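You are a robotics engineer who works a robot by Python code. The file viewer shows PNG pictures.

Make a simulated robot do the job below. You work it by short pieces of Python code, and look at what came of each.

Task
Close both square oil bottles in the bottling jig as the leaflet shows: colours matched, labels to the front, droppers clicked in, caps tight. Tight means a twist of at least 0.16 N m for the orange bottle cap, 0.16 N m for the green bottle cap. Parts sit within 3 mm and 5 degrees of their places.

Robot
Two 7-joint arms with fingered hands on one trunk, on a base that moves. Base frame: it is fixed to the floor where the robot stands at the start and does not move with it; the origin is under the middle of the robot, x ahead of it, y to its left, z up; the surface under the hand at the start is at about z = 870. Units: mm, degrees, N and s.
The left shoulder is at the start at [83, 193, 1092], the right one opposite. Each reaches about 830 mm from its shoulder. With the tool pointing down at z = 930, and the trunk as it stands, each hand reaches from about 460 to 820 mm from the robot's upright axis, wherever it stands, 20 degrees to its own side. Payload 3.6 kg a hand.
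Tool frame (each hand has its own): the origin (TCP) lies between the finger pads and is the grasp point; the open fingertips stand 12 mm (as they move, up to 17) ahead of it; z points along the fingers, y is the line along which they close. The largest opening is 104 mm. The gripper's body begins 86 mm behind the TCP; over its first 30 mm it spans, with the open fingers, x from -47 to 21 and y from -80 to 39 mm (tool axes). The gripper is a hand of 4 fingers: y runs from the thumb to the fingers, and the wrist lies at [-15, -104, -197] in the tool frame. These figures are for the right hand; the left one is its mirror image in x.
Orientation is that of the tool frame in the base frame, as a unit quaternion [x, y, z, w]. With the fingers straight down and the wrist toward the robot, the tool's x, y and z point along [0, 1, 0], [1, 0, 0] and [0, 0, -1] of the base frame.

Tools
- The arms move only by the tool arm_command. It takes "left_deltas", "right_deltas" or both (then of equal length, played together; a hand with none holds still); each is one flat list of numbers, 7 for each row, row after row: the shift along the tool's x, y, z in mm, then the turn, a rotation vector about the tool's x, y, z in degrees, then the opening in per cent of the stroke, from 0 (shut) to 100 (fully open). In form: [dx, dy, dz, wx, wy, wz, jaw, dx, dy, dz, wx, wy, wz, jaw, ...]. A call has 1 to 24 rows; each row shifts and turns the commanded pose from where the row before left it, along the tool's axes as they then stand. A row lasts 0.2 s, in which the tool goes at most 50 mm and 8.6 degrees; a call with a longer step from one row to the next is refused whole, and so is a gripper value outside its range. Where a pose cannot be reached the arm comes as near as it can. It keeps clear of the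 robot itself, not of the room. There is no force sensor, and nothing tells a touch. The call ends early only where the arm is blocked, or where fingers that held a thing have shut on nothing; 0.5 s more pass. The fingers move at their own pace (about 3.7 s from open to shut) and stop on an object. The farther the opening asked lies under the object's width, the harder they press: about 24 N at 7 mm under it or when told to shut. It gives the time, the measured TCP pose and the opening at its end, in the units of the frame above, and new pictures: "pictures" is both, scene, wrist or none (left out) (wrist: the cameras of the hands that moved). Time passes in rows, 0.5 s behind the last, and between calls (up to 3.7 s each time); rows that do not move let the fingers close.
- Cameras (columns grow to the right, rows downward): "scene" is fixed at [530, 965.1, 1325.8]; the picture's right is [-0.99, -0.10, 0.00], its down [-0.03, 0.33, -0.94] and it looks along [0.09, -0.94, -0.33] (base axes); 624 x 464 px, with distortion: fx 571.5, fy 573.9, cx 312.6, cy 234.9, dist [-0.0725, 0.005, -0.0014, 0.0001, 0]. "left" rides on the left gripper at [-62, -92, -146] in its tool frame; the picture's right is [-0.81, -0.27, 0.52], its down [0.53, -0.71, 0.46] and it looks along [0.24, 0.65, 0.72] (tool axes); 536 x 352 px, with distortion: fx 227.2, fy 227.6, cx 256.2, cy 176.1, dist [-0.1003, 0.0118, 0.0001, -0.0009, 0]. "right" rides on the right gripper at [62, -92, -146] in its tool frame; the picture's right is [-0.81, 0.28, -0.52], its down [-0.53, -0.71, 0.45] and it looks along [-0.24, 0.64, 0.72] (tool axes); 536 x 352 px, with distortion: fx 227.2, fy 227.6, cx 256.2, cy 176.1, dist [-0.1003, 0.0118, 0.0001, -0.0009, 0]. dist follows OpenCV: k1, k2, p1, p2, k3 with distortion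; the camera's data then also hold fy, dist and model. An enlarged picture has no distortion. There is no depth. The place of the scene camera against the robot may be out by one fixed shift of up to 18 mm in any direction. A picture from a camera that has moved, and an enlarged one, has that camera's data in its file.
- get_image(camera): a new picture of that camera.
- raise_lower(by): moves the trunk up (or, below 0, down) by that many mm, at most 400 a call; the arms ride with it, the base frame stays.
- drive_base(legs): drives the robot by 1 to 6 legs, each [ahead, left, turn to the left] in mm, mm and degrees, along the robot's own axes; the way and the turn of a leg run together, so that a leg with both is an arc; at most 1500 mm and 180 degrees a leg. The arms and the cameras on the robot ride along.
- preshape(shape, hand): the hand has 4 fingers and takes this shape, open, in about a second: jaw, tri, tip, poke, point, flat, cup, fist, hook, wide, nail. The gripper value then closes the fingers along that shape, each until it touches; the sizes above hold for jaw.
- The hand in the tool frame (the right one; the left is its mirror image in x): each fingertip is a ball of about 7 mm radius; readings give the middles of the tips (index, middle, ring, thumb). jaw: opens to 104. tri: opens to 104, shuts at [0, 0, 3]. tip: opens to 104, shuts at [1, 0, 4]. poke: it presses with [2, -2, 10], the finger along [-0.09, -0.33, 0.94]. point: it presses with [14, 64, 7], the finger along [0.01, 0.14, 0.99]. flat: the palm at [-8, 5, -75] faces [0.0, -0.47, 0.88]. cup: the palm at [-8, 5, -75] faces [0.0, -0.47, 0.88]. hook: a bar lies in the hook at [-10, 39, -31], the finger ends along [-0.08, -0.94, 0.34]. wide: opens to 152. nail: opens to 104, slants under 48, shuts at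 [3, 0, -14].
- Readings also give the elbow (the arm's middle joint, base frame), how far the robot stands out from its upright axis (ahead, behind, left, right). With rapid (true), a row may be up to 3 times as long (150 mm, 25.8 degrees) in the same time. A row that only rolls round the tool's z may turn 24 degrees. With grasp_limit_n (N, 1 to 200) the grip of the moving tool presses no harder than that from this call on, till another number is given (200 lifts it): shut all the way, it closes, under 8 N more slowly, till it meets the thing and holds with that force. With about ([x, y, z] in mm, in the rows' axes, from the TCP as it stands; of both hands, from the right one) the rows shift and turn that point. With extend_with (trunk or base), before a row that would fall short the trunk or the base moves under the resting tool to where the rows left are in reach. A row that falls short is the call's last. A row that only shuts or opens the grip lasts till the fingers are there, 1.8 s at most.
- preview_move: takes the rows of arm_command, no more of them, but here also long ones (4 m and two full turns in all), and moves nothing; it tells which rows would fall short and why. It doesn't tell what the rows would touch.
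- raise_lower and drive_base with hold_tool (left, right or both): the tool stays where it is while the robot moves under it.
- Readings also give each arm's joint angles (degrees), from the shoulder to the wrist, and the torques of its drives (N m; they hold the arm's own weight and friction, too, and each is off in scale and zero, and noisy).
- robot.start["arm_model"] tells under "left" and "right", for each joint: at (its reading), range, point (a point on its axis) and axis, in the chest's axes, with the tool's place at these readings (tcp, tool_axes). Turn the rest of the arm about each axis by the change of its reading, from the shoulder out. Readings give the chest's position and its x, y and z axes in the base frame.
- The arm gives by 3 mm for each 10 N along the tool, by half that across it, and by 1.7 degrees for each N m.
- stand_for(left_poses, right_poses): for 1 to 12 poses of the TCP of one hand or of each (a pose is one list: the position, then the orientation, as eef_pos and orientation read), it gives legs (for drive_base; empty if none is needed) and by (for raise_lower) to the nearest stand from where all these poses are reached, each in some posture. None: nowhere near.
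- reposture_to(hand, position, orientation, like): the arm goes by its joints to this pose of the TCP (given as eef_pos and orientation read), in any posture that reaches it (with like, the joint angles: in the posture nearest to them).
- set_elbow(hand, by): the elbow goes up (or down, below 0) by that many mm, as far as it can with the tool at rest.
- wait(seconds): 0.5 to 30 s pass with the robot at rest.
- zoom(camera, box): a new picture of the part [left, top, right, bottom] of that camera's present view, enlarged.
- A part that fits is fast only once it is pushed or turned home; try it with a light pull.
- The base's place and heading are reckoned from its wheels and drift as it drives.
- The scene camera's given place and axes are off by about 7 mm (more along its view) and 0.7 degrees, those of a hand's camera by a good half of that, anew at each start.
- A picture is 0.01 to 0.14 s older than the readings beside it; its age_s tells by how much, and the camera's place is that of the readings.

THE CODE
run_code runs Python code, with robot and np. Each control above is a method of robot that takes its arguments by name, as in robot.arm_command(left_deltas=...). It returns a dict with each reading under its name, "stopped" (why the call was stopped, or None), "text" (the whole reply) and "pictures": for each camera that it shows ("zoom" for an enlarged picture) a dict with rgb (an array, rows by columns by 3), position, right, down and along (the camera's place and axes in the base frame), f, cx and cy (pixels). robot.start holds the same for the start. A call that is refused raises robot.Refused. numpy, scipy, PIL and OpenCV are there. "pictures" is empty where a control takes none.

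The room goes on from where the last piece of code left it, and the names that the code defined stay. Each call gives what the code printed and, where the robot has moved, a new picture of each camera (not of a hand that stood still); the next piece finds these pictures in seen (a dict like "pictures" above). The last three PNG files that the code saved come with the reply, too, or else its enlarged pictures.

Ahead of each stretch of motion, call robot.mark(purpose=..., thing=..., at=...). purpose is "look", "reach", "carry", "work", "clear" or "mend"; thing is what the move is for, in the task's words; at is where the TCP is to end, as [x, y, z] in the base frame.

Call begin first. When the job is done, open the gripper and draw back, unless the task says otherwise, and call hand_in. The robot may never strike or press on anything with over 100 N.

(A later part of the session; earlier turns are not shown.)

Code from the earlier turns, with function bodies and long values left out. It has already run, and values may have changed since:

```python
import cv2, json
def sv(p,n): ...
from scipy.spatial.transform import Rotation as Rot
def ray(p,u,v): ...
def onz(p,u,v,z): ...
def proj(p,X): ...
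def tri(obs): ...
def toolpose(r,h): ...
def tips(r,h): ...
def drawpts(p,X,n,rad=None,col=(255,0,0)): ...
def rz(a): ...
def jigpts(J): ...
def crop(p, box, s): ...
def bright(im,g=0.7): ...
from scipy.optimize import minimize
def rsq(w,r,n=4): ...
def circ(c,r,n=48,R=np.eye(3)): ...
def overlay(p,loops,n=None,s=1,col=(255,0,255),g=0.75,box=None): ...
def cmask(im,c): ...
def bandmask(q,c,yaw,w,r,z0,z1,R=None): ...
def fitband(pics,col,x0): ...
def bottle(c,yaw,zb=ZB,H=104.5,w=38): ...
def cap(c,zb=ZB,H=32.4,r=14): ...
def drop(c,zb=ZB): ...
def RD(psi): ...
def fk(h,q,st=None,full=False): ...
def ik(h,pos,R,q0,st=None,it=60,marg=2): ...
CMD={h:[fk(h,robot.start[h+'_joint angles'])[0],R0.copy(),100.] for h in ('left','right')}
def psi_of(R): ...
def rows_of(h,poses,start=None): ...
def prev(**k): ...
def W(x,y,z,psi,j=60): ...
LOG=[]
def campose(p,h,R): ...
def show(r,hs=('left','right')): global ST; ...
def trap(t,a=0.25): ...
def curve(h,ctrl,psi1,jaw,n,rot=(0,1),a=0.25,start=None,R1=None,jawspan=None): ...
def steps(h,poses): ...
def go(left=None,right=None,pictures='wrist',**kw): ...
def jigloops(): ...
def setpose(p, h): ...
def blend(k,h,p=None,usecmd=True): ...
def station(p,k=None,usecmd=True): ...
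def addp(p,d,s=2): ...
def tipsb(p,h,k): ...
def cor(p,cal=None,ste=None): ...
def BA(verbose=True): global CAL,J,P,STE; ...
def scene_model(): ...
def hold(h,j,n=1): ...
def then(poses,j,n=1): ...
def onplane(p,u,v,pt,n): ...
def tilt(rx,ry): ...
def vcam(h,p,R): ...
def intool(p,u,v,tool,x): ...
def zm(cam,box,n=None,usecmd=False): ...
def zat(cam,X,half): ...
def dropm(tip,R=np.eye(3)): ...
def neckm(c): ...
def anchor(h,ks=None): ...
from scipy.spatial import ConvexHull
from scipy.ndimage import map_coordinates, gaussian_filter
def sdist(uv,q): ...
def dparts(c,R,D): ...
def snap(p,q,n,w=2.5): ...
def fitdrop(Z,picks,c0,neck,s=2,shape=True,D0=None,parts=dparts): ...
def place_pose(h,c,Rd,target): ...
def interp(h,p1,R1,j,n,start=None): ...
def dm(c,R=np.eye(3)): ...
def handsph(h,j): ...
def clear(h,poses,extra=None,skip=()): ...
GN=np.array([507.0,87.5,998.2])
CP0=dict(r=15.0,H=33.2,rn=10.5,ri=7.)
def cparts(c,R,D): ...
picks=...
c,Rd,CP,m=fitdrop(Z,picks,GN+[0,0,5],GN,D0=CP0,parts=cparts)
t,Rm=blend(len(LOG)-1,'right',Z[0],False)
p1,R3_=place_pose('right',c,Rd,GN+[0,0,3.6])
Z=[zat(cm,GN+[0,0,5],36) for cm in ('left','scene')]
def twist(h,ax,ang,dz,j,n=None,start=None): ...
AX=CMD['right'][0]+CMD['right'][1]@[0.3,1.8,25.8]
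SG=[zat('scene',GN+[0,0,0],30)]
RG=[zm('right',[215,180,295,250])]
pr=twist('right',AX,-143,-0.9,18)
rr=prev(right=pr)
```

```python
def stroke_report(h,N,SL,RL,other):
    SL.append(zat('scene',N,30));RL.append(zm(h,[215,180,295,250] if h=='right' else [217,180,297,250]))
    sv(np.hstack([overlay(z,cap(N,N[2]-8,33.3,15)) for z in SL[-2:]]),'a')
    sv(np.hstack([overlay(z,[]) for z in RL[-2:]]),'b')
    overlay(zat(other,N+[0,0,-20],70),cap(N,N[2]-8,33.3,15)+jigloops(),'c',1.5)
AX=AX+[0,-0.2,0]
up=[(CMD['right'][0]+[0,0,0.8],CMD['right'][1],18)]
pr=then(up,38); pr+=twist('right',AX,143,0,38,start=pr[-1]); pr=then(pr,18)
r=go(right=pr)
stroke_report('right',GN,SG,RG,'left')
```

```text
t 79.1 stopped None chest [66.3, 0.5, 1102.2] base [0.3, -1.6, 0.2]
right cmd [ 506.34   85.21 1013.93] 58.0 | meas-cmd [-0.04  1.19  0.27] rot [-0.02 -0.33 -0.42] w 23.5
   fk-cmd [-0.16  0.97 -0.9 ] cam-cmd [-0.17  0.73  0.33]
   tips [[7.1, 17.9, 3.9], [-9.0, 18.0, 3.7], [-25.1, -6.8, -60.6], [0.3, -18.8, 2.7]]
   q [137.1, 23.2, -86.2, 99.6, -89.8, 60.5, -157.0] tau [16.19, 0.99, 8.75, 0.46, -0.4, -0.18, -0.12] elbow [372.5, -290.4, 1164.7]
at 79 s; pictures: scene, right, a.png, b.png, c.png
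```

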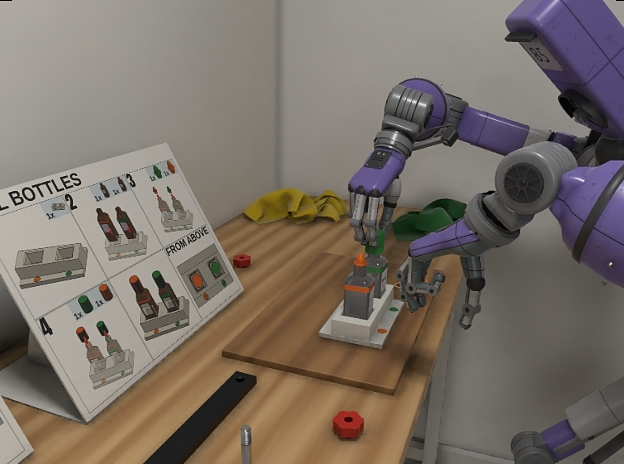

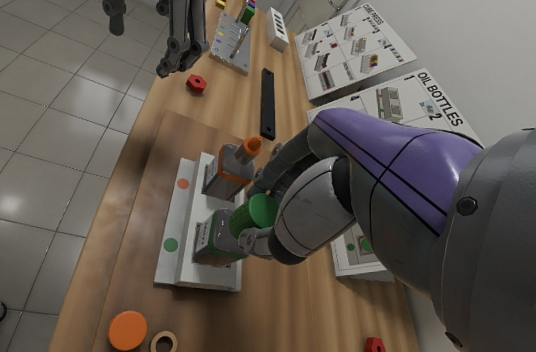

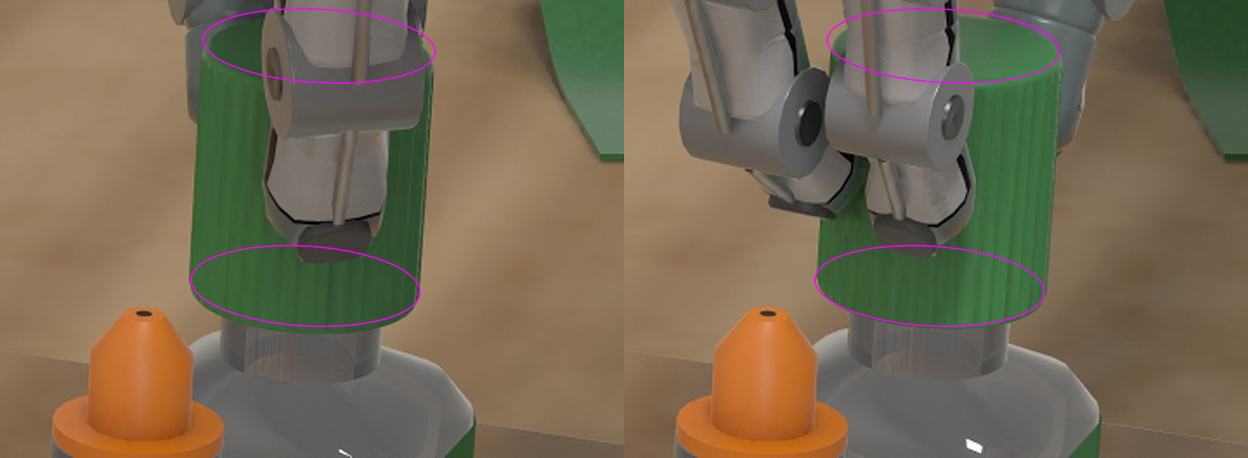

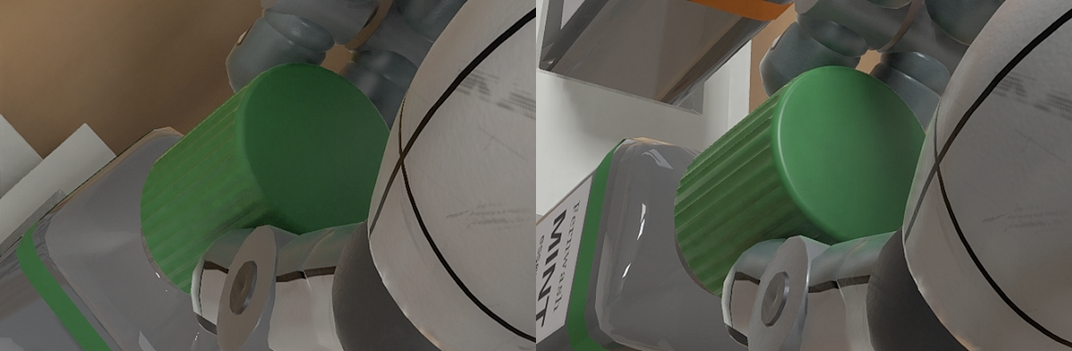

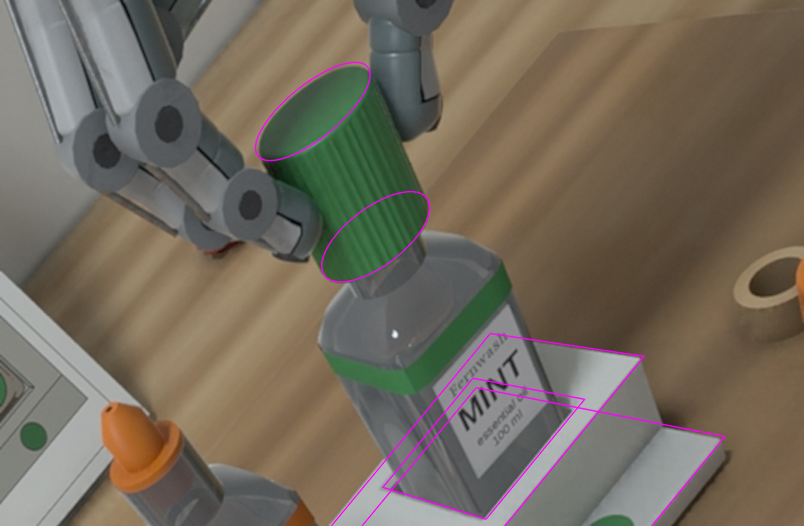

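```python
AX=CMD['right'][0]+CMD['right'][1]@[0.3,1.3,4];print(AX)
pr=twist('right',AX,-143,-1.8,18)
r=go(right=pr)
stroke_report('right',GN,SG,RG,'left')
```

```text
[ 506.81   86.59 1009.98]
t 83.1 stopped None chest [66.1, -0.7, 1103.1] base [0.3, -1.6, 0.2]
right cmd [ 506.36   87.98 1012.13] -85.0 | meas-cmd [ 1.44  0.42 -0.43] rot [ 0.07 -0.02  0.04] w 23.5
   fk-cmd [ 0.91 -1.39 -0.39] cam-cmd [1.9  0.54 1.  ]
   tips [[8.7, 17.4, 5.1], [-9.1, 18.3, 2.1], [-24.8, -4.1, -65.8], [-0.6, -18.8, 1.8]]
   q [152.6, -21.7, -114.7, 50.5, -67.7, 115.6, -35.3] tau [14.29, 5.08, 4.24, -1.29, -0.48, 0.68, -0.15] elbow [333.6, -52.3, 1218.9]
at 83 s; pictures: scene, right, a.png, b.png, c.png
```

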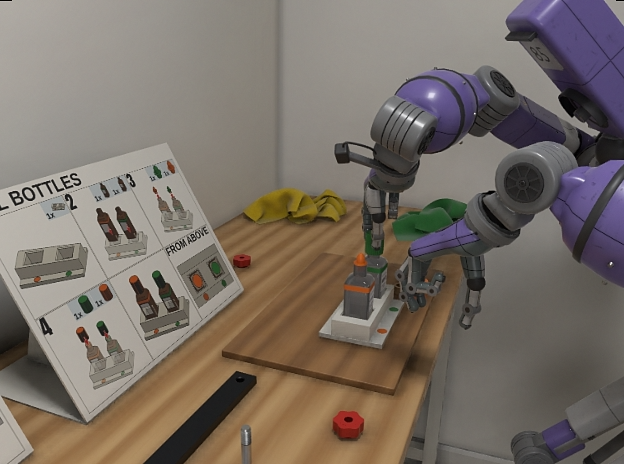

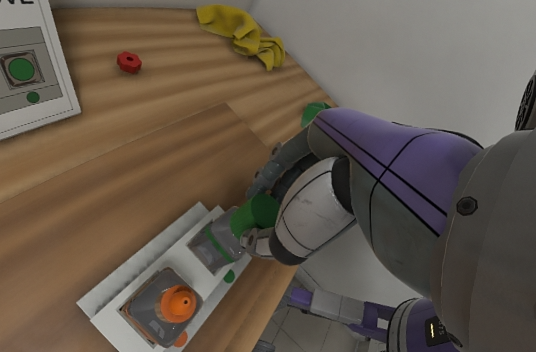

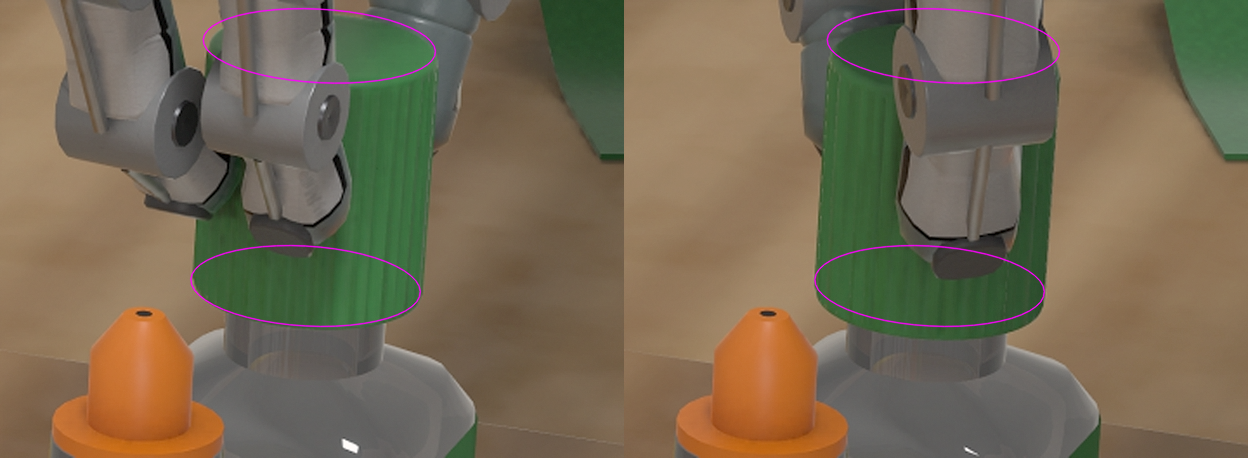

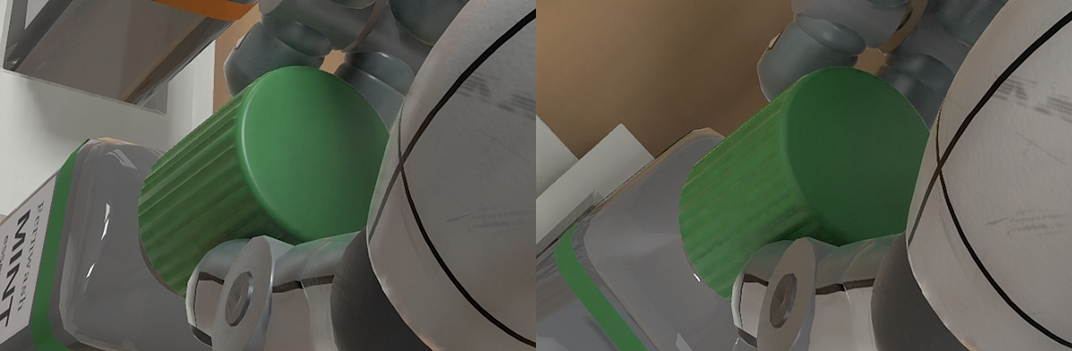

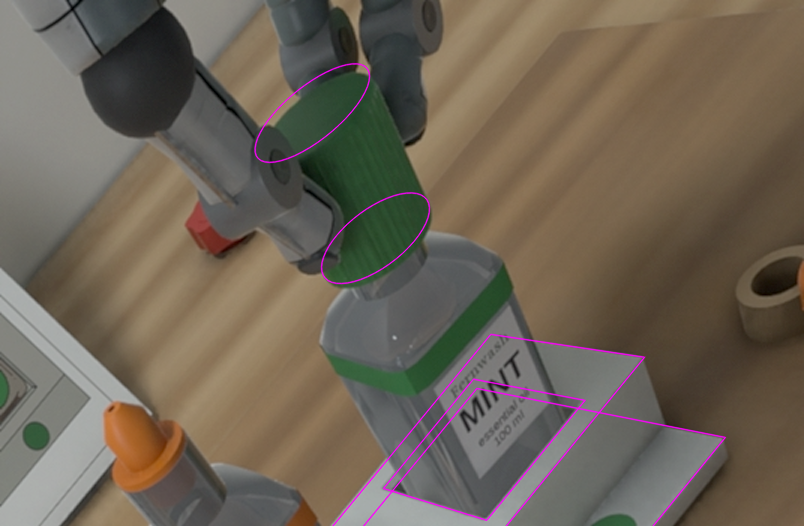

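```python
pr=hold('right',38); pr+=twist('right',AX+[0,0.4,0],130,0,38,start=pr[-1]); pr=then(pr,15)
r=go(right=pr,grasp_limit_n=22)
stroke_report('right',GN,SG,RG,'left')
def avgz(cam,X,half,n=6):
    zs=[zat(cam,X,half) for _ in range(n)]; z=dict(zs[0]); z['f32']=np.mean([q['rgb'] for q in zs],0); z['rgb']=z['f32'].round().astype(np.uint8); return z
TG=[(avgz('scene',GN+[0,0,2],26),avgz('left',GN+[0,0,2],30))]
```

```text
t 89.0 stopped None chest [66.3, 0.0, 1103.9] base [0.3, -1.6, 0.2]
right cmd [ 506.35   86.01 1012.13] 45.0 | meas-cmd [ 1.45  0.79 -1.33] rot [-0.14  0.03  0.18] w 23.5
   fk-cmd [ 0.91 -0.1  -0.8 ] cam-cmd [ 1.06  0.28 -0.69]
   tips [[8.7, 17.4, 5.1], [-8.8, 16.8, 2.8], [-25.0, -6.4, -59.8], [0.5, -18.4, 2.3]]
   q [138.7, 22.1, -87.9, 102.8, -98.2, 63.7, -138.6] tau [15.6, 1.33, 9.11, 0.22, -0.57, -0.25, -0.08] elbow [373.9, -282.9, 1176.0]
at 89 s; pictures: scene, right, a.png, b.png, c.png
```

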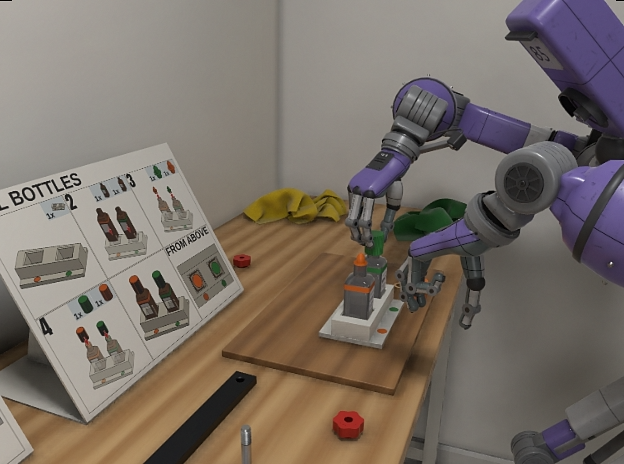

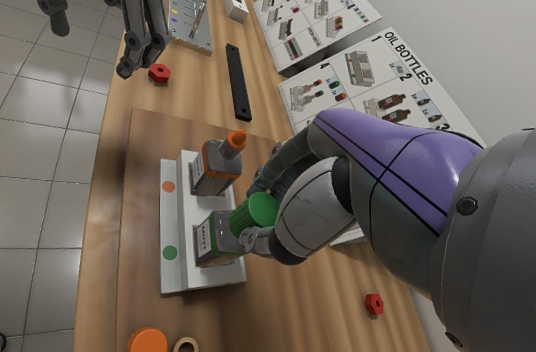

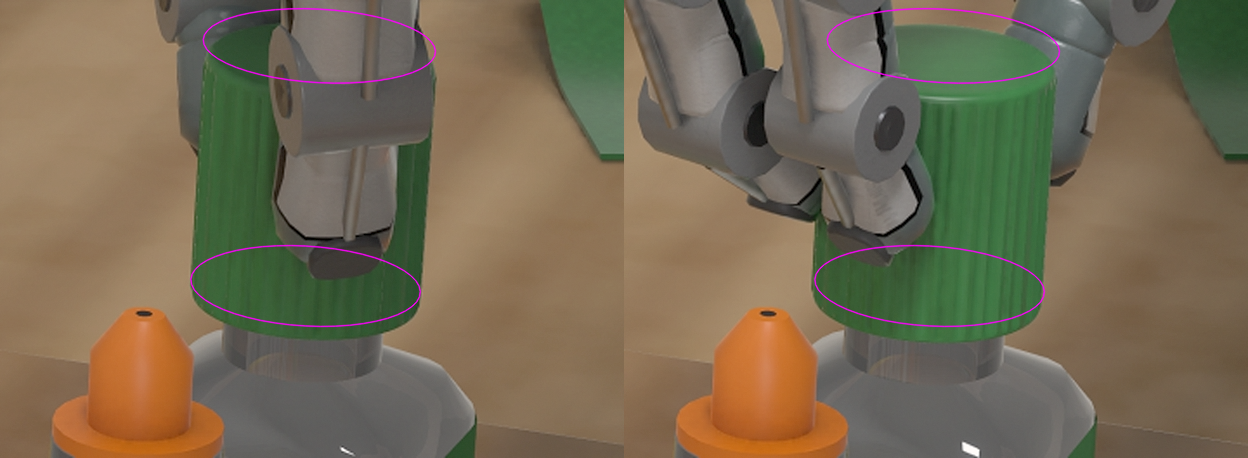

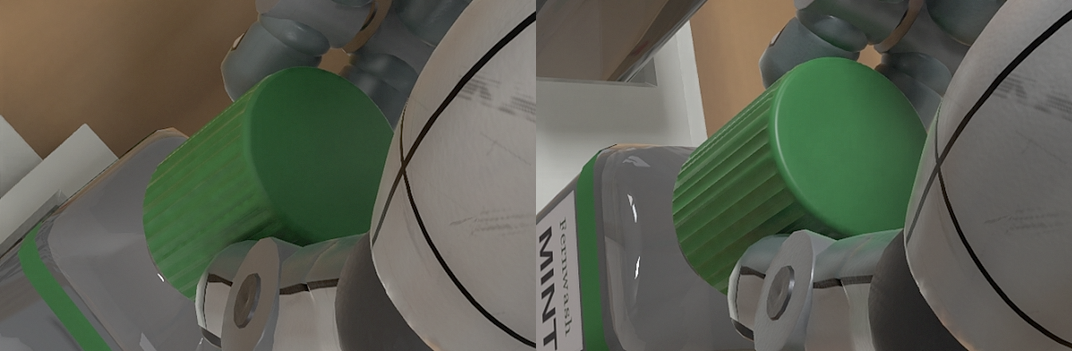

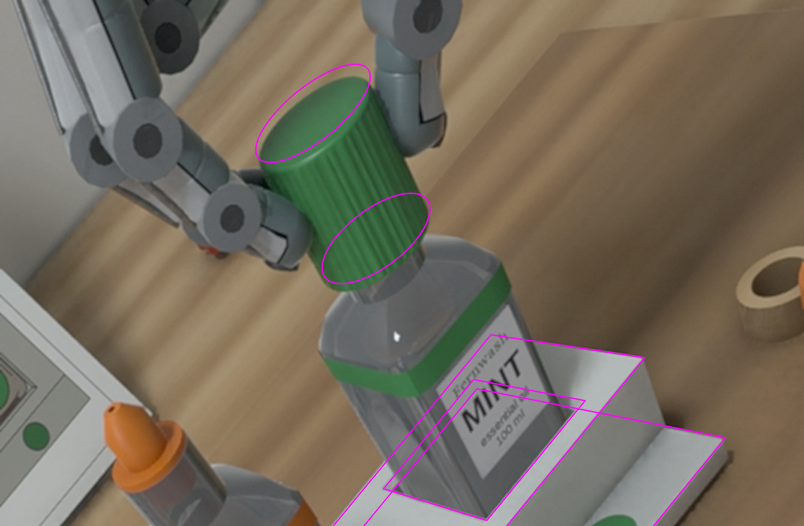

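```python
def capfit1(z,N,col,zb=-10):
    q=cor(z); m=cv2.GaussianBlur(cmask(z['rgb'],col),(0,0),1.0); sc_=q['f']/((N-q['position'])@q['along'])
    uv=proj(q,cparts(N+[0,0,zb],np.eye(3),CP)['hull']); hv=uv[ConvexHull(uv).vertices]
    Pn=[]
    for a,b in zip(hv,np.roll(hv,-1,0)):
        L=np.linalg.norm(b-a); n=np.array([b[1]-a[1],a[0]-b[0]])/L
        for s in np.arange(0,L,6): Pn.append(np.r_[a+(b-a)*s/L,n])
    Pn=np.array(Pn); f=lambda X:map_coordinates(m,[X[:,1],X[:,0]],order=1,mode='nearest')
    score=lambda o:-(f(Pn[:,:2]+o-1.5*Pn[:,2:])-f(Pn[:,:2]+o+1.5*Pn[:,2:])).sum()
    G=[(score(np.array([a,b])),a,b) for a in range(-24,25,2) for b in range(-24,25,2)]
    o=np.array(min(G)[1:],float); o=minimize(score,o,method='Nelder-Mead',options=dict(initial_simplex=[o,o+[1,0],o+[0,1]])).x
    return q,o
def unwrap(z,N,col,zb=-10):
    q,o=capfit1(z,N,col,zb); d=q['position']-N; a0=round(np.degrees(np.arctan2(d[1],d[0]))/5)*5
    A=np.radians(a0+np.arange(-75,75,0.2)); Zs=np.linspace(31,1,150)
    X=np.array([[N[0]+15*np.cos(a),N[1]+15*np.sin(a),N[2]+zb+h] for h in Zs for a in A]); uv=proj(q,X)+o
    im=z.get('f32',z['rgb']).astype(float)
    U=np.stack([map_coordinates(im[...,c],[uv[:,1],uv[:,0]],order=1) for c in range(3)],-1).reshape(len(Zs),len(A),3)
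    m=cv2.erode(cmask(U.astype(np.uint8),col),np.ones((5,9))); g=np.log(U[...,1 if col=='g' else 0]+1)
    hp=(g-gaussian_filter(g*m,(30,30))/(gaussian_filter(m,(30,30))+1e-6))*m
    return hp,m
def cmp_(a,b,N,col,n=None):
    out=[]
    for za,zb_ in zip(a,b):
        (A,ma),(B,mb)=unwrap(za,N,col),unwrap(zb_,N,col)
        def vhp(A,m): return (gaussian_filter(A,(1.5,2))-gaussian_filter(A,(14,2))/(gaussian_filter(m,(14,2))+1e-6)*gaussian_filter(m,(1.5,2)))*cv2.erode(m,np.ones((15,31)))
        for nm,(X,Y) in (('ribs',(A,B)),('stains',(vhp(A,ma),vhp(B,mb)))):
            cc=[]
            for s in range(-50,400):
                x,y,m=(X[:,s:],Y[:,:750-s],ma[:,s:]*mb[:,:750-s]) if s>=0 else (X[:,:s],Y[:,-s:],ma[:,:s]*mb[:,-s:])
                cc.append((x*y*m).sum()/np.sqrt((x*x*m).sum()*(y*y*m).sum()+1e-9))
            cc=np.array(cc); pk=[i for i in range(1,len(cc)-1) if cc[i]>cc[i-1] and cc[i]>cc[i+1]]; pk.sort(key=lambda i:-cc[i])
            print(za['cam'],nm,[(round((i-50)*.2,1),round(float(cc[i]),2)) for i in pk[:4]])
        out+=[A,B]
    if n: sv(np.clip(128+np.vstack(out)*900,0,255).astype(np.uint8),n)
AX=CMD['right'][0]+CMD['right'][1]@[0.3,1.3,4];print(AX)
r=go(right=twist('right',AX,-35,-0.6,15))
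TG.append((avgz('scene',GN+[0,0,2],26),avgz('left',GN+[0,0,2],30)))
stroke_report('right',GN,SG,RG,'left')
cmp_(TG[-2],TG[-1],GN,'g','d')
```

```text
[ 507.12   87.25 1008.18]
t 90.8 stopped None chest [66.1, -0.2, 1104.1] base [0.3, -1.6, 0.2]
right cmd [ 505.78   86.68 1011.53] 10.0 | meas-cmd [ 1.42 -0.18 -0.63] rot [ 0.05 -0.13 -0.26] w 22.0
   fk-cmd [ 1.41 -0.08 -0.32] cam-cmd [0.64 0.7  0.85]
   tips [[8.7, 17.4, 5.1], [-7.7, 17.5, 2.9], [-25.0, -4.6, -66.1], [0.5, -18.4, 2.3]]
   q [145.2, 13.3, -93.0, 103.7, -106.9, 80.9, -96.0] tau [14.95, 2.36, 8.17, -0.18, -0.98, -0.01, 0.0] elbow [368.2, -235.7, 1209.2]
scene ribs [(33.4, 0.54), (-2.4, 0.4), (41.8, 0.3), (6.6, 0.28)]
scene stains [(42.2, 0.23), (39.0, 0.22), (50.2, 0.19), (59.0, 0.12)]
left ribs [(-2.0, 0.46), (7.0, 0.46), (34.4, 0.42), (16.2, 0.41)]
left stains [(35.8, 0.12), (28.4, 0.07), (25.2, 0.07), (6.2, 0.02)]
at 91 s; pictures: scene, right, b.png, c.png, d.png
```

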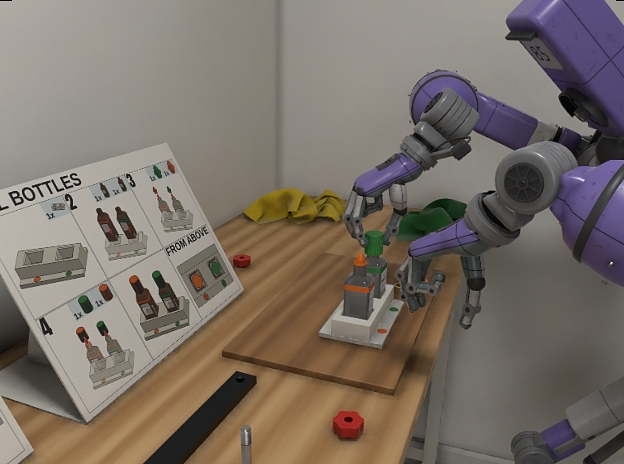

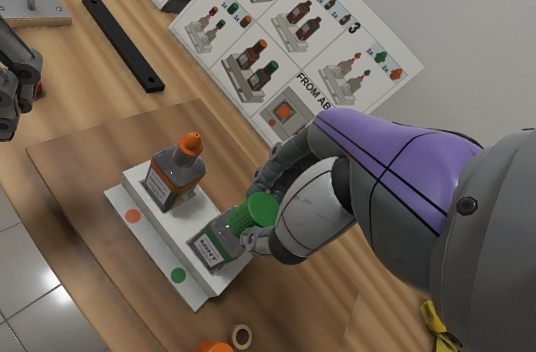

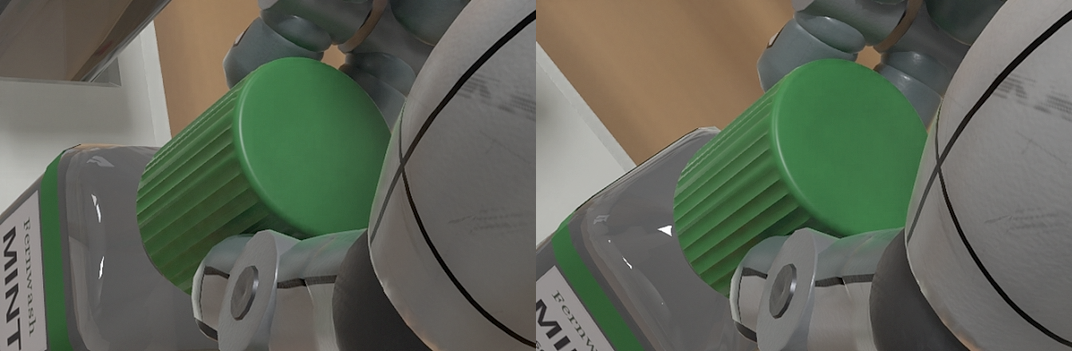

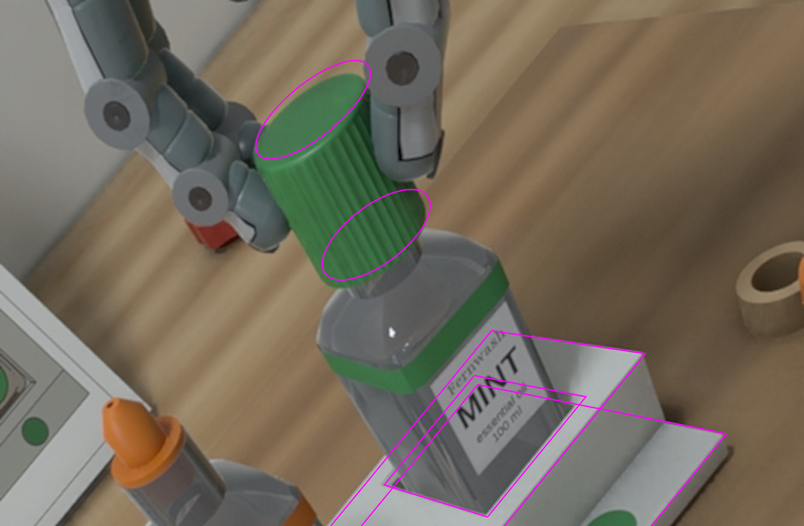

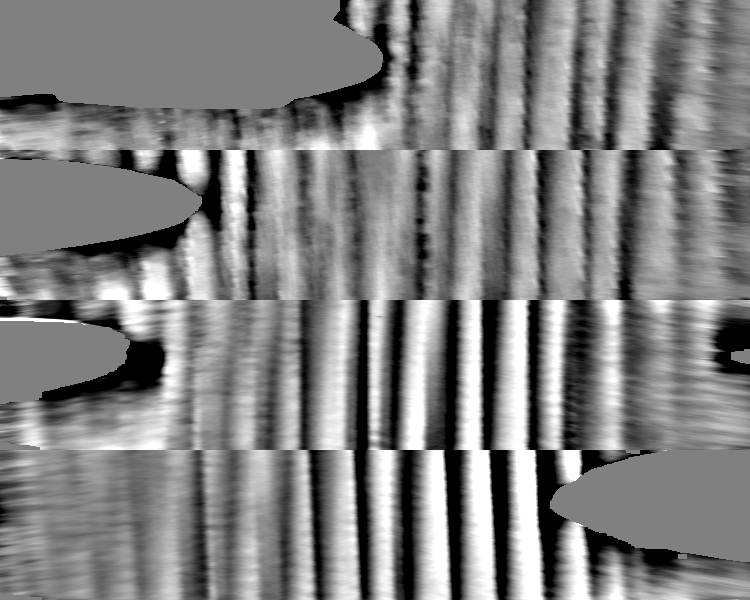

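```python
r=go(right=twist('right',AX,-58.5,-0.6,15))
TG.append((avgz('scene',GN+[0,0,2],26),avgz('left',GN+[0,0,2],30)))
stroke_report('right',GN,SG,RG,'left')
sv(np.hstack([overlay(z,cap(GN,GN[2]-8,33.3,15)) for z in SG[-2:]]),'c')
cmp_(TG[-2],TG[-1],GN,'g','d')
```

```text
t 92.8 stopped None chest [66.1, 0.1, 1104.1] base [0.3, -1.6, 0.2]
right cmd [ 505.93   88.09 1010.93] -48.5 | meas-cmd [ 0.47  1.51 -1.03] rot [ 0.23 -0.15 -0.28] w 22.0
   fk-cmd [ 0.52  0.16 -0.08] cam-cmd [0.37 0.39 0.85]
   tips [[10.3, 17.8, 4.3], [-7.7, 17.5, 2.9], [-25.0, -4.6, -66.1], [0.5, -18.4, 2.3]]
   q [146.9, -7.3, -96.5, 78.9, -94.8, 110.9, -51.7] tau [15.24, 3.95, 6.58, -0.19, -0.93, 0.39, -0.04] elbow [364.0, -125.9, 1212.8]
scene ribs [(50.4, 0.34), (14.0, 0.33), (60.6, 0.32), (41.2, 0.31)]
scene stains [(38.6, 0.05), (68.6, 0.05), (0.0, 0.04), (58.2, 0.04)]
left ribs [(59.4, 0.63), (32.0, 0.62), (50.0, 0.58), (41.0, 0.58)]
left stains [(60.0, 0.25), (50.8, 0.22), (18.0, 0.21), (53.6, 0.21)]
at 93 s; pictures: scene, right, b.png, c.png, d.png
```

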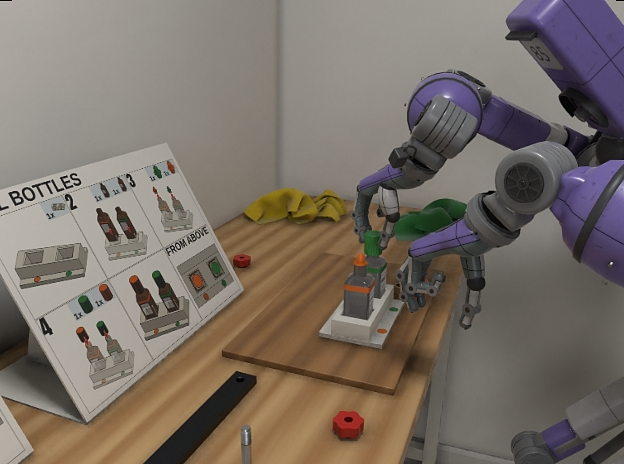

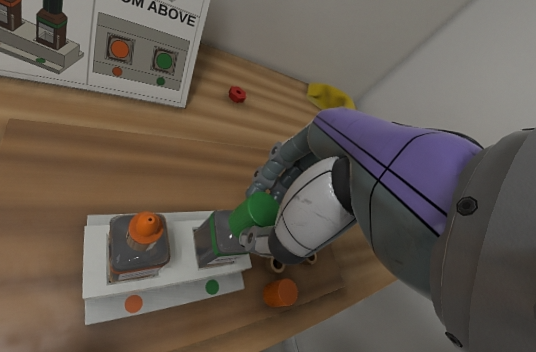

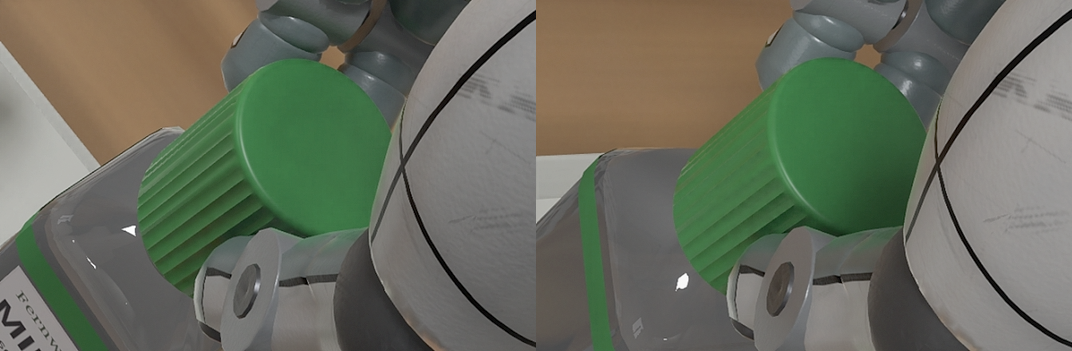

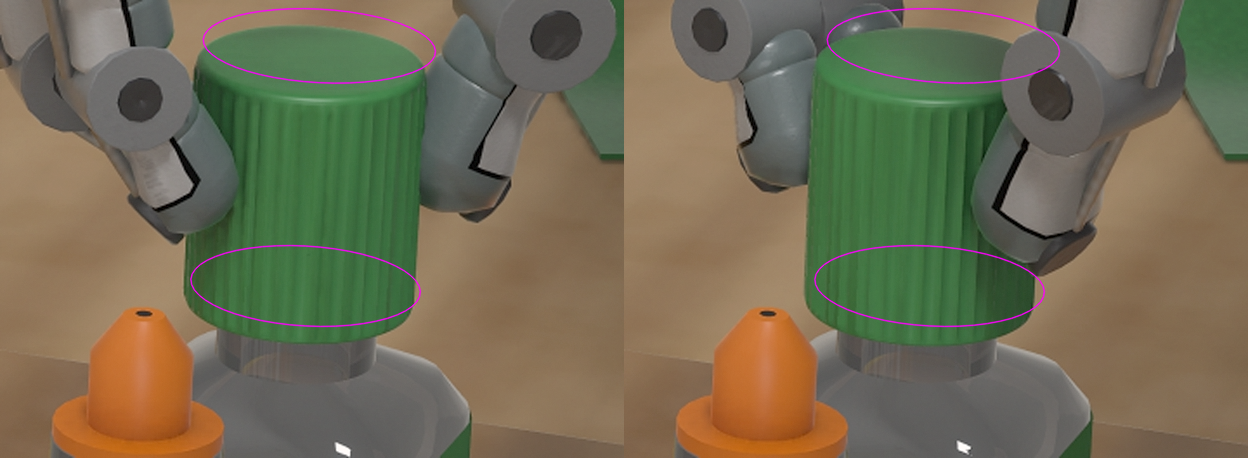

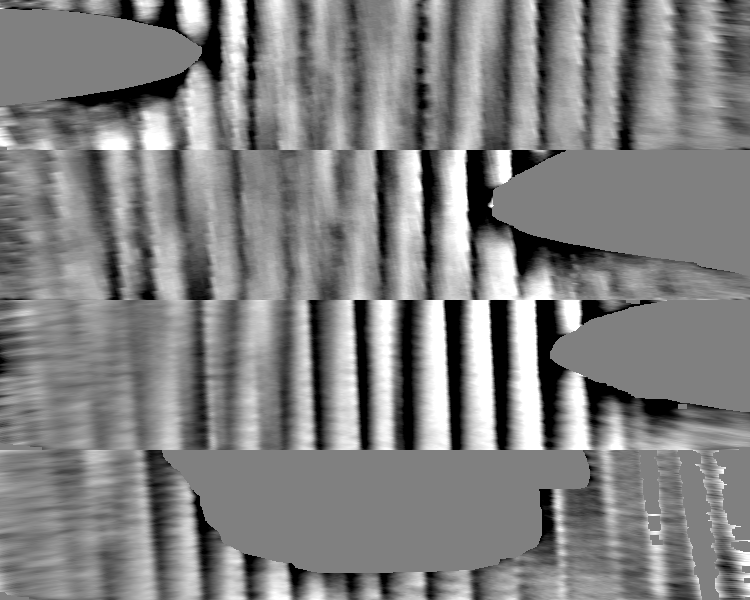

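```python
def shifted(poses,d):
    n=len(poses); return [(p+np.array(d)*(i+1)/n,R,j) for i,(p,R,j) in enumerate(poses)]
pr=shifted(twist('right',AX,-38.5,-0.4,15),[-0.7,0,0]);AX=AX+[-0.7,0,0]
r=go(right=pr)
TG.append((avgz('scene',GN+[0,0,2],26),avgz('left',GN+[0,0,2],30)))
stroke_report('right',GN,SG,RG,'left')
sv(np.hstack([overlay(z,cap(GN,GN[2]-8,33.3,15)) for z in SG[-2:]]),'c')
cmp_(TG[-2],TG[-1],GN,'g','d')
```

```text
t 94.2 stopped None chest [66.3, -0.6, 1103.3] base [0.3, -1.6, 0.2]
right cmd [ 506.01   88.65 1010.53] -87.0 | meas-cmd [ 1.79 -0.85 -0.53] rot [ 0.07  0.29 -0.03] w 22.1
   fk-cmd [ 1.91 -1.07 -0.09] cam-cmd [1.74 0.42 1.5 ]
   tips [[10.3, 17.8, 4.3], [-7.7, 17.5, 2.9], [-25.0, -4.6, -66.1], [1.1, -18.6, 2.0]]
   q [152.4, -23.0, -116.5, 47.9, -65.8, 116.0, -35.2] tau [15.22, 6.05, 3.9, -1.61, -0.85, 0.45, -0.08] elbow [330.9, -46.9, 1215.5]
scene ribs [(48.8, 0.67), (39.6, 0.62), (58.0, 0.52), (30.4, 0.41)]
scene stains [(52.2, 0.14), (39.8, 0.13), (46.8, 0.11), (58.4, 0.11)]
left ribs [(-5.8, 0.35), (3.4, 0.3), (57.0, 0.28), (48.0, 0.25)]
left stains [(30.6, 0.13), (15.4, 0.13), (-3.2, 0.11), (3.8, 0.11)]
at 94 s; pictures: scene, right, b.png, c.png, d.png
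```

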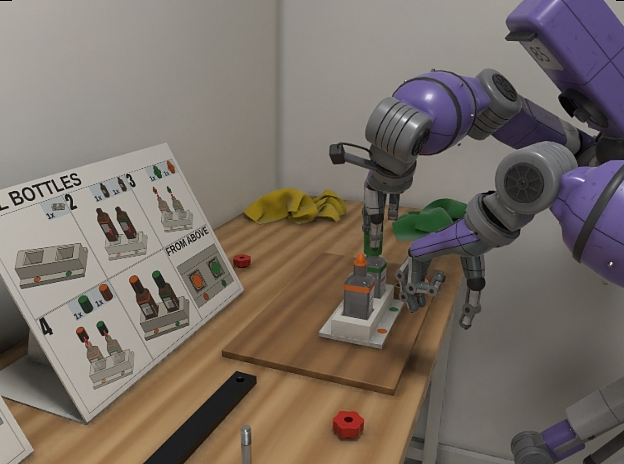

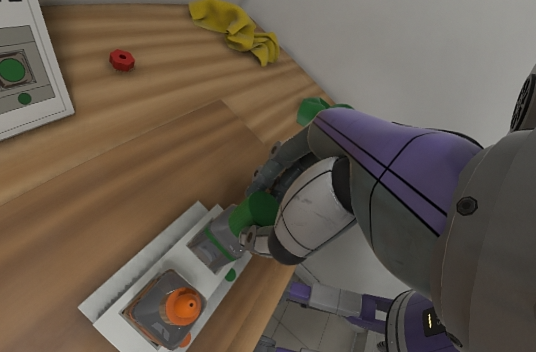

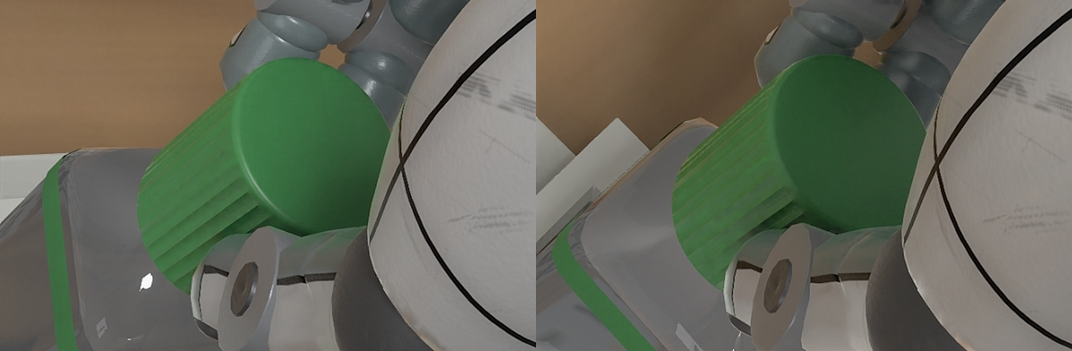

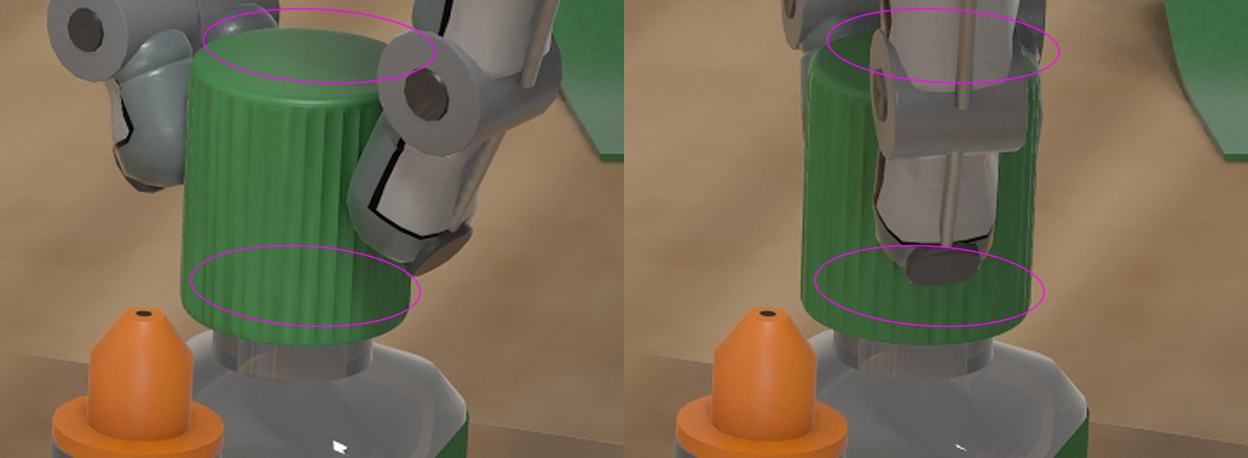

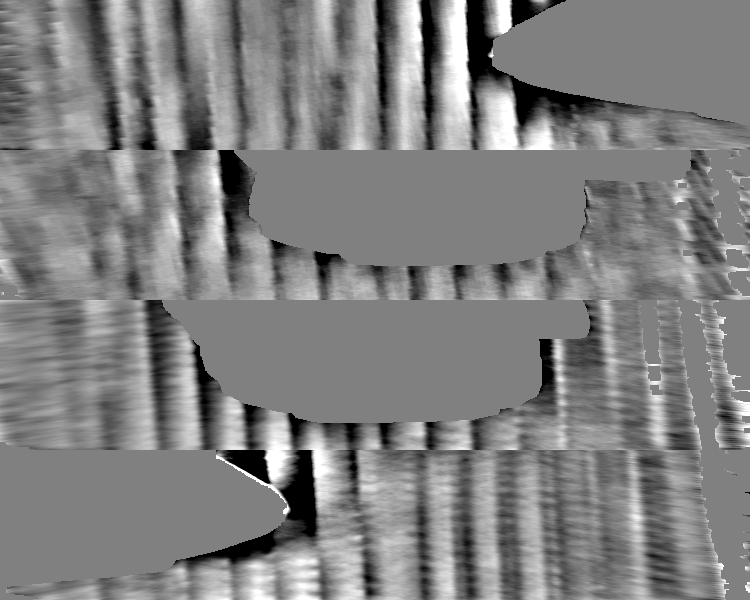

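```python
def rewind(h,N,psi1,z,j=38,jg=15,off=(0.3,1.3,0)):
    p,R,_=CMD[h]; psi0=psi_of(R); ang=psi1-psi0
    tw=twist(h,N,ang,0,j); n=len(tw)
    pe=np.r_[N[:2],z]-RD(psi1)@np.array(off); w=Rot.from_matrix(tw[-1][1].T@RD(psi1)).as_rotvec(); d=pe-tw[-1][0]
    tw=[(p+d*(i+1)/n,R@Rot.from_rotvec(w*(i+1)/n).as_matrix(),j) for i,(p,R,j) in enumerate(tw)]
    return hold(h,j)+then(tw,jg)
CMD['right'][0]=CMD['right'][0]+[1.1,0,0]
r=go(right=rewind('right',GN,58,1011))
TG.append((avgz('scene',GN+[0,0,2],26),avgz('left',GN+[0,0,2],30)))
stroke_report('right',GN,SG,RG,'left')
r=go(right=twist('right',GN,-58.5,-0.9,15))
TG.append((avgz('scene',GN+[0,0,2],26),avgz('left',GN+[0,0,2],30)))
stroke_report('right',GN,SG,RG,'left')
sv(np.hstack([overlay(z,cap(GN,GN[2]-8,33.3,15)) for z in SG[-2:]]),'c')
cmp_(TG[-2],TG[-1],GN,'g','d')
```

```text
t 100.7 stopped None chest [66.4, -0.6, 1103.5] base [0.3, -1.6, 0.2]
right cmd [ 506.57   86.24 1011.  ] 58.0 | meas-cmd [-0.27 -0.34 -1.6 ] rot [ 0.25  0.05 -0.3 ] w 23.1
   fk-cmd [-0.44 -0.58 -1.34] cam-cmd [-0.52  0.94 -0.88]
   tips [[9.0, 18.4, 4.1], [-9.1, 17.4, 2.7], [-24.6, -6.5, -61.8], [0.3, -18.1, 2.2]]
   q [136.4, 22.1, -85.8, 98.4, -89.6, 62.3, -157.6] tau [16.97, 1.55, 9.74, 0.65, -0.5, -0.39, -0.08] elbow [377.0, -284.0, 1166.2]
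t 102.7 stopped None chest [66.4, -0.6, 1103.4] base [0.3, -1.6, 0.2]
right cmd [ 505.7    87.21 1010.1 ] -0.5 | meas-cmd [ 0.4   0.49 -2.1 ] rot [ 0.08  0.08 -0.15] w 22.9
   fk-cmd [ 0.55 -0.15 -1.2 ] cam-cmd [ 1.69  0.66 -0.42]
   tips [[9.0, 18.4, 4.1], [-8.6, 17.7, 2.8], [-25.2, -4.1, -64.7], [0.3, -18.1, 2.2]]
   q [147.7, 9.2, -95.3, 100.1, -103.3, 85.4, -87.3] tau [15.19, 2.51, 7.81, -0.67, -0.85, 0.34, -0.15] elbow [366.7, -214.3, 1221.6]
scene ribs [(69.0, 0.46), (3.6, 0.46), (79.0, 0.41), (59.2, 0.38)]
scene stains [(3.6, 0.28), (73.8, 0.2), (78.4, 0.19), (44.2, 0.13)]
left ribs [(12.0, 0.49), (21.0, 0.47), (-6.0, 0.44), (3.0, 0.44)]
left stains [(64.8, 0.07), (47.8, 0.06), (22.6, 0.04), (37.4, 0.04)]
at 103 s; pictures: scene, right, b.png, c.png, d.png
```

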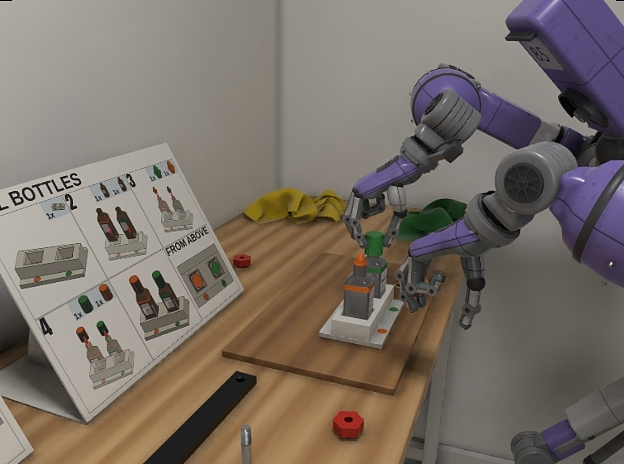

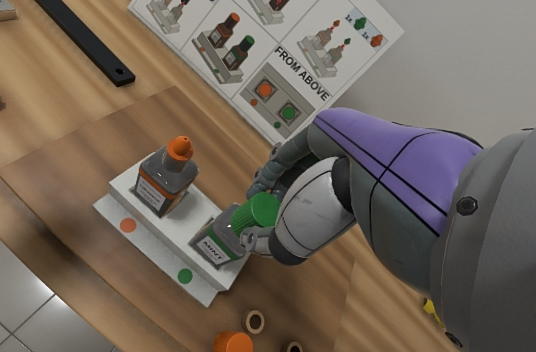

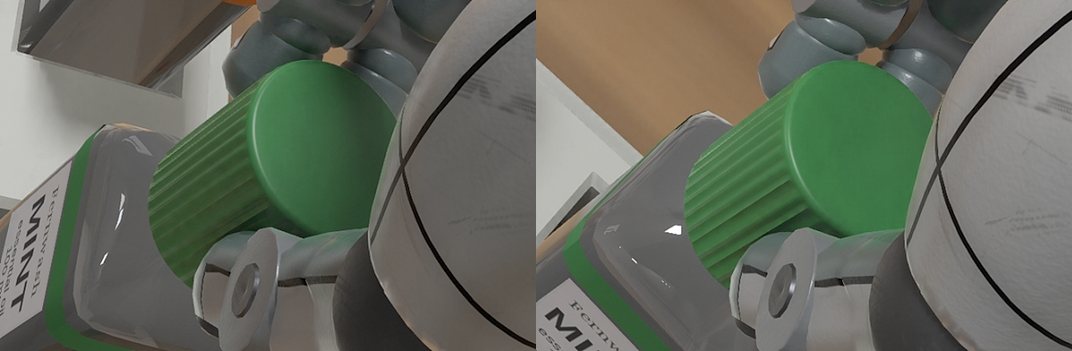

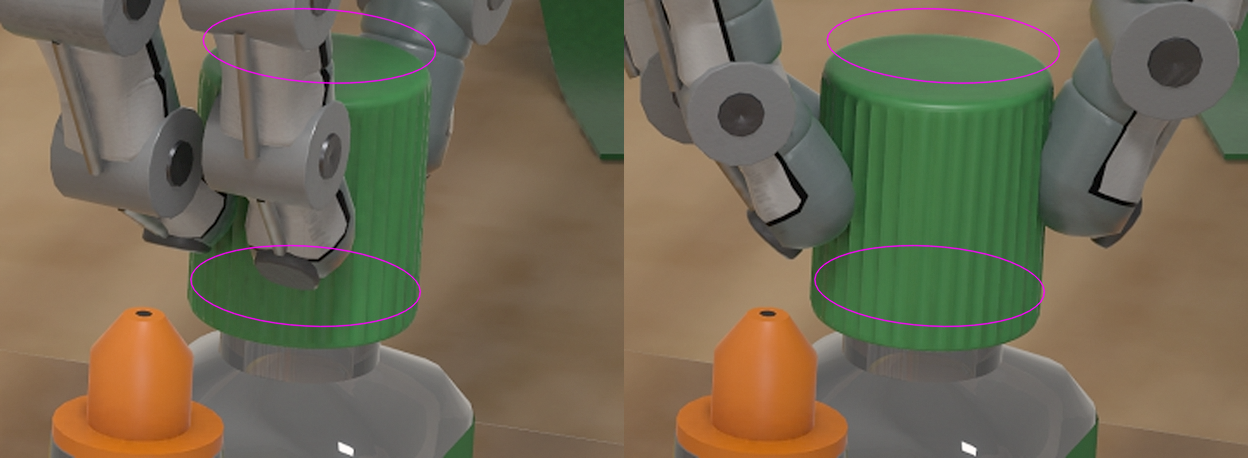

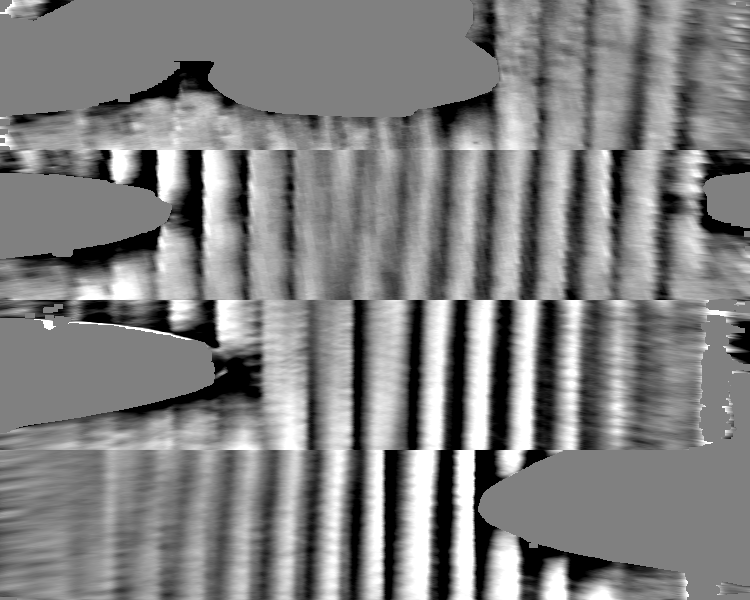

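```python
def gap(z,N,col):
    # visible neck length under the cap, mm
    q,o=capfit1(z,N,col); im=gaussian_filter(z['f32'],(0.7,3,0))
    d=q['position']-N; d[2]=0; d/=np.linalg.norm(d)
    u,v=proj(q,N+15*d+[0,0,-10])[0]+o; s=proj(q,N+[0,0,-11])[0][1]-proj(q,N+[0,0,-10])[0][1]
    colm=im[:,int(u)-12:int(u)+12].mean(1); c=colm[:,1]-colm[:,2] if col=='g' else colm[:,0]-colm[:,2]
    def pk(g,a,b):
        i=a+np.argmax(g[a:b]); return i+0.5*(g[i-1]-g[i+1])/(g[i-1]-2*g[i]+g[i+1])
    v1=pk(-np.gradient(c),int(v-8),int(v+8)); v0=int(proj(q,N+10.5*d+[0,0,-17.7])[0][1])
    v2=pk(np.abs(np.gradient(colm[:,2])),v0-12,v0+12)
    return round((v2-v1)/s,2)
def tstep(h,N,ang,dz,T,SL,RL,col,other,j=15,shift=(0,0,0)):
    r=go(**{h:shifted(twist(h,N,ang,dz,j),shift)})
    T.append((avgz('scene',N+[0,0,2],26),avgz(other,N+[0,0,2],30)))
    stroke_report(h,N,SL,RL,other)
    sv(np.hstack([overlay(z,cap(N,N[2]-8,33.3,15)) for z in SL[-2:]]),'c')
    cmp_(T[-2],T[-1],N,col,'d'); print('gaps',[gap(t[0],N,col) for t in T])
    return r
r=tstep('right',GN,-85.5,-1.3,TG,SG,RG,'g','left')
```

```text
t 105.7 stopped None chest [66.6, 0.4, 1103.1] base [0.3, -1.6, 0.2]
right cmd [ 506.61   88.78 1008.8 ] -86.0 | meas-cmd [ 0.29  0.02 -1.9 ] rot [-0.11 -0.    0.01] w 22.8
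   fk-cmd [ 1.21  0.71 -1.45] cam-cmd [ 1.19  0.12 -0.71]
   tips [[9.0, 18.4, 4.1], [-8.6, 17.7, 2.8], [-25.2, -4.1, -64.7], [0.3, -18.1, 2.2]]
   q [151.8, -21.2, -114.1, 50.4, -67.3, 115.1, -34.3] tau [15.2, 5.23, 4.25, -1.13, -0.57, 0.57, -0.17] elbow [334.3, -54.5, 1217.3]
scene ribs [(59.0, 0.43), (49.8, 0.42), (67.8, 0.38), (40.8, 0.38)]
scene stains [(22.4, 0.1), (16.8, 0.08), (62.4, 0.07), (1.8, 0.06)]
left ribs [(65.2, 0.34), (74.0, 0.31), (43.8, 0.27), (-7.0, 0.23)]
left stains [(79.6, 0.32), (51.0, 0.15), (8.4, 0.08), (31.6, 0.08)]
gaps [np.float64(5.88), np.float64(5.74), np.float64(5.23), np.float64(4.87), np.float64(4.88), np.float64(4.44), np.float64(3.7)]
at 106 s; pictures: scene, right, b.png, c.png, d.png
```

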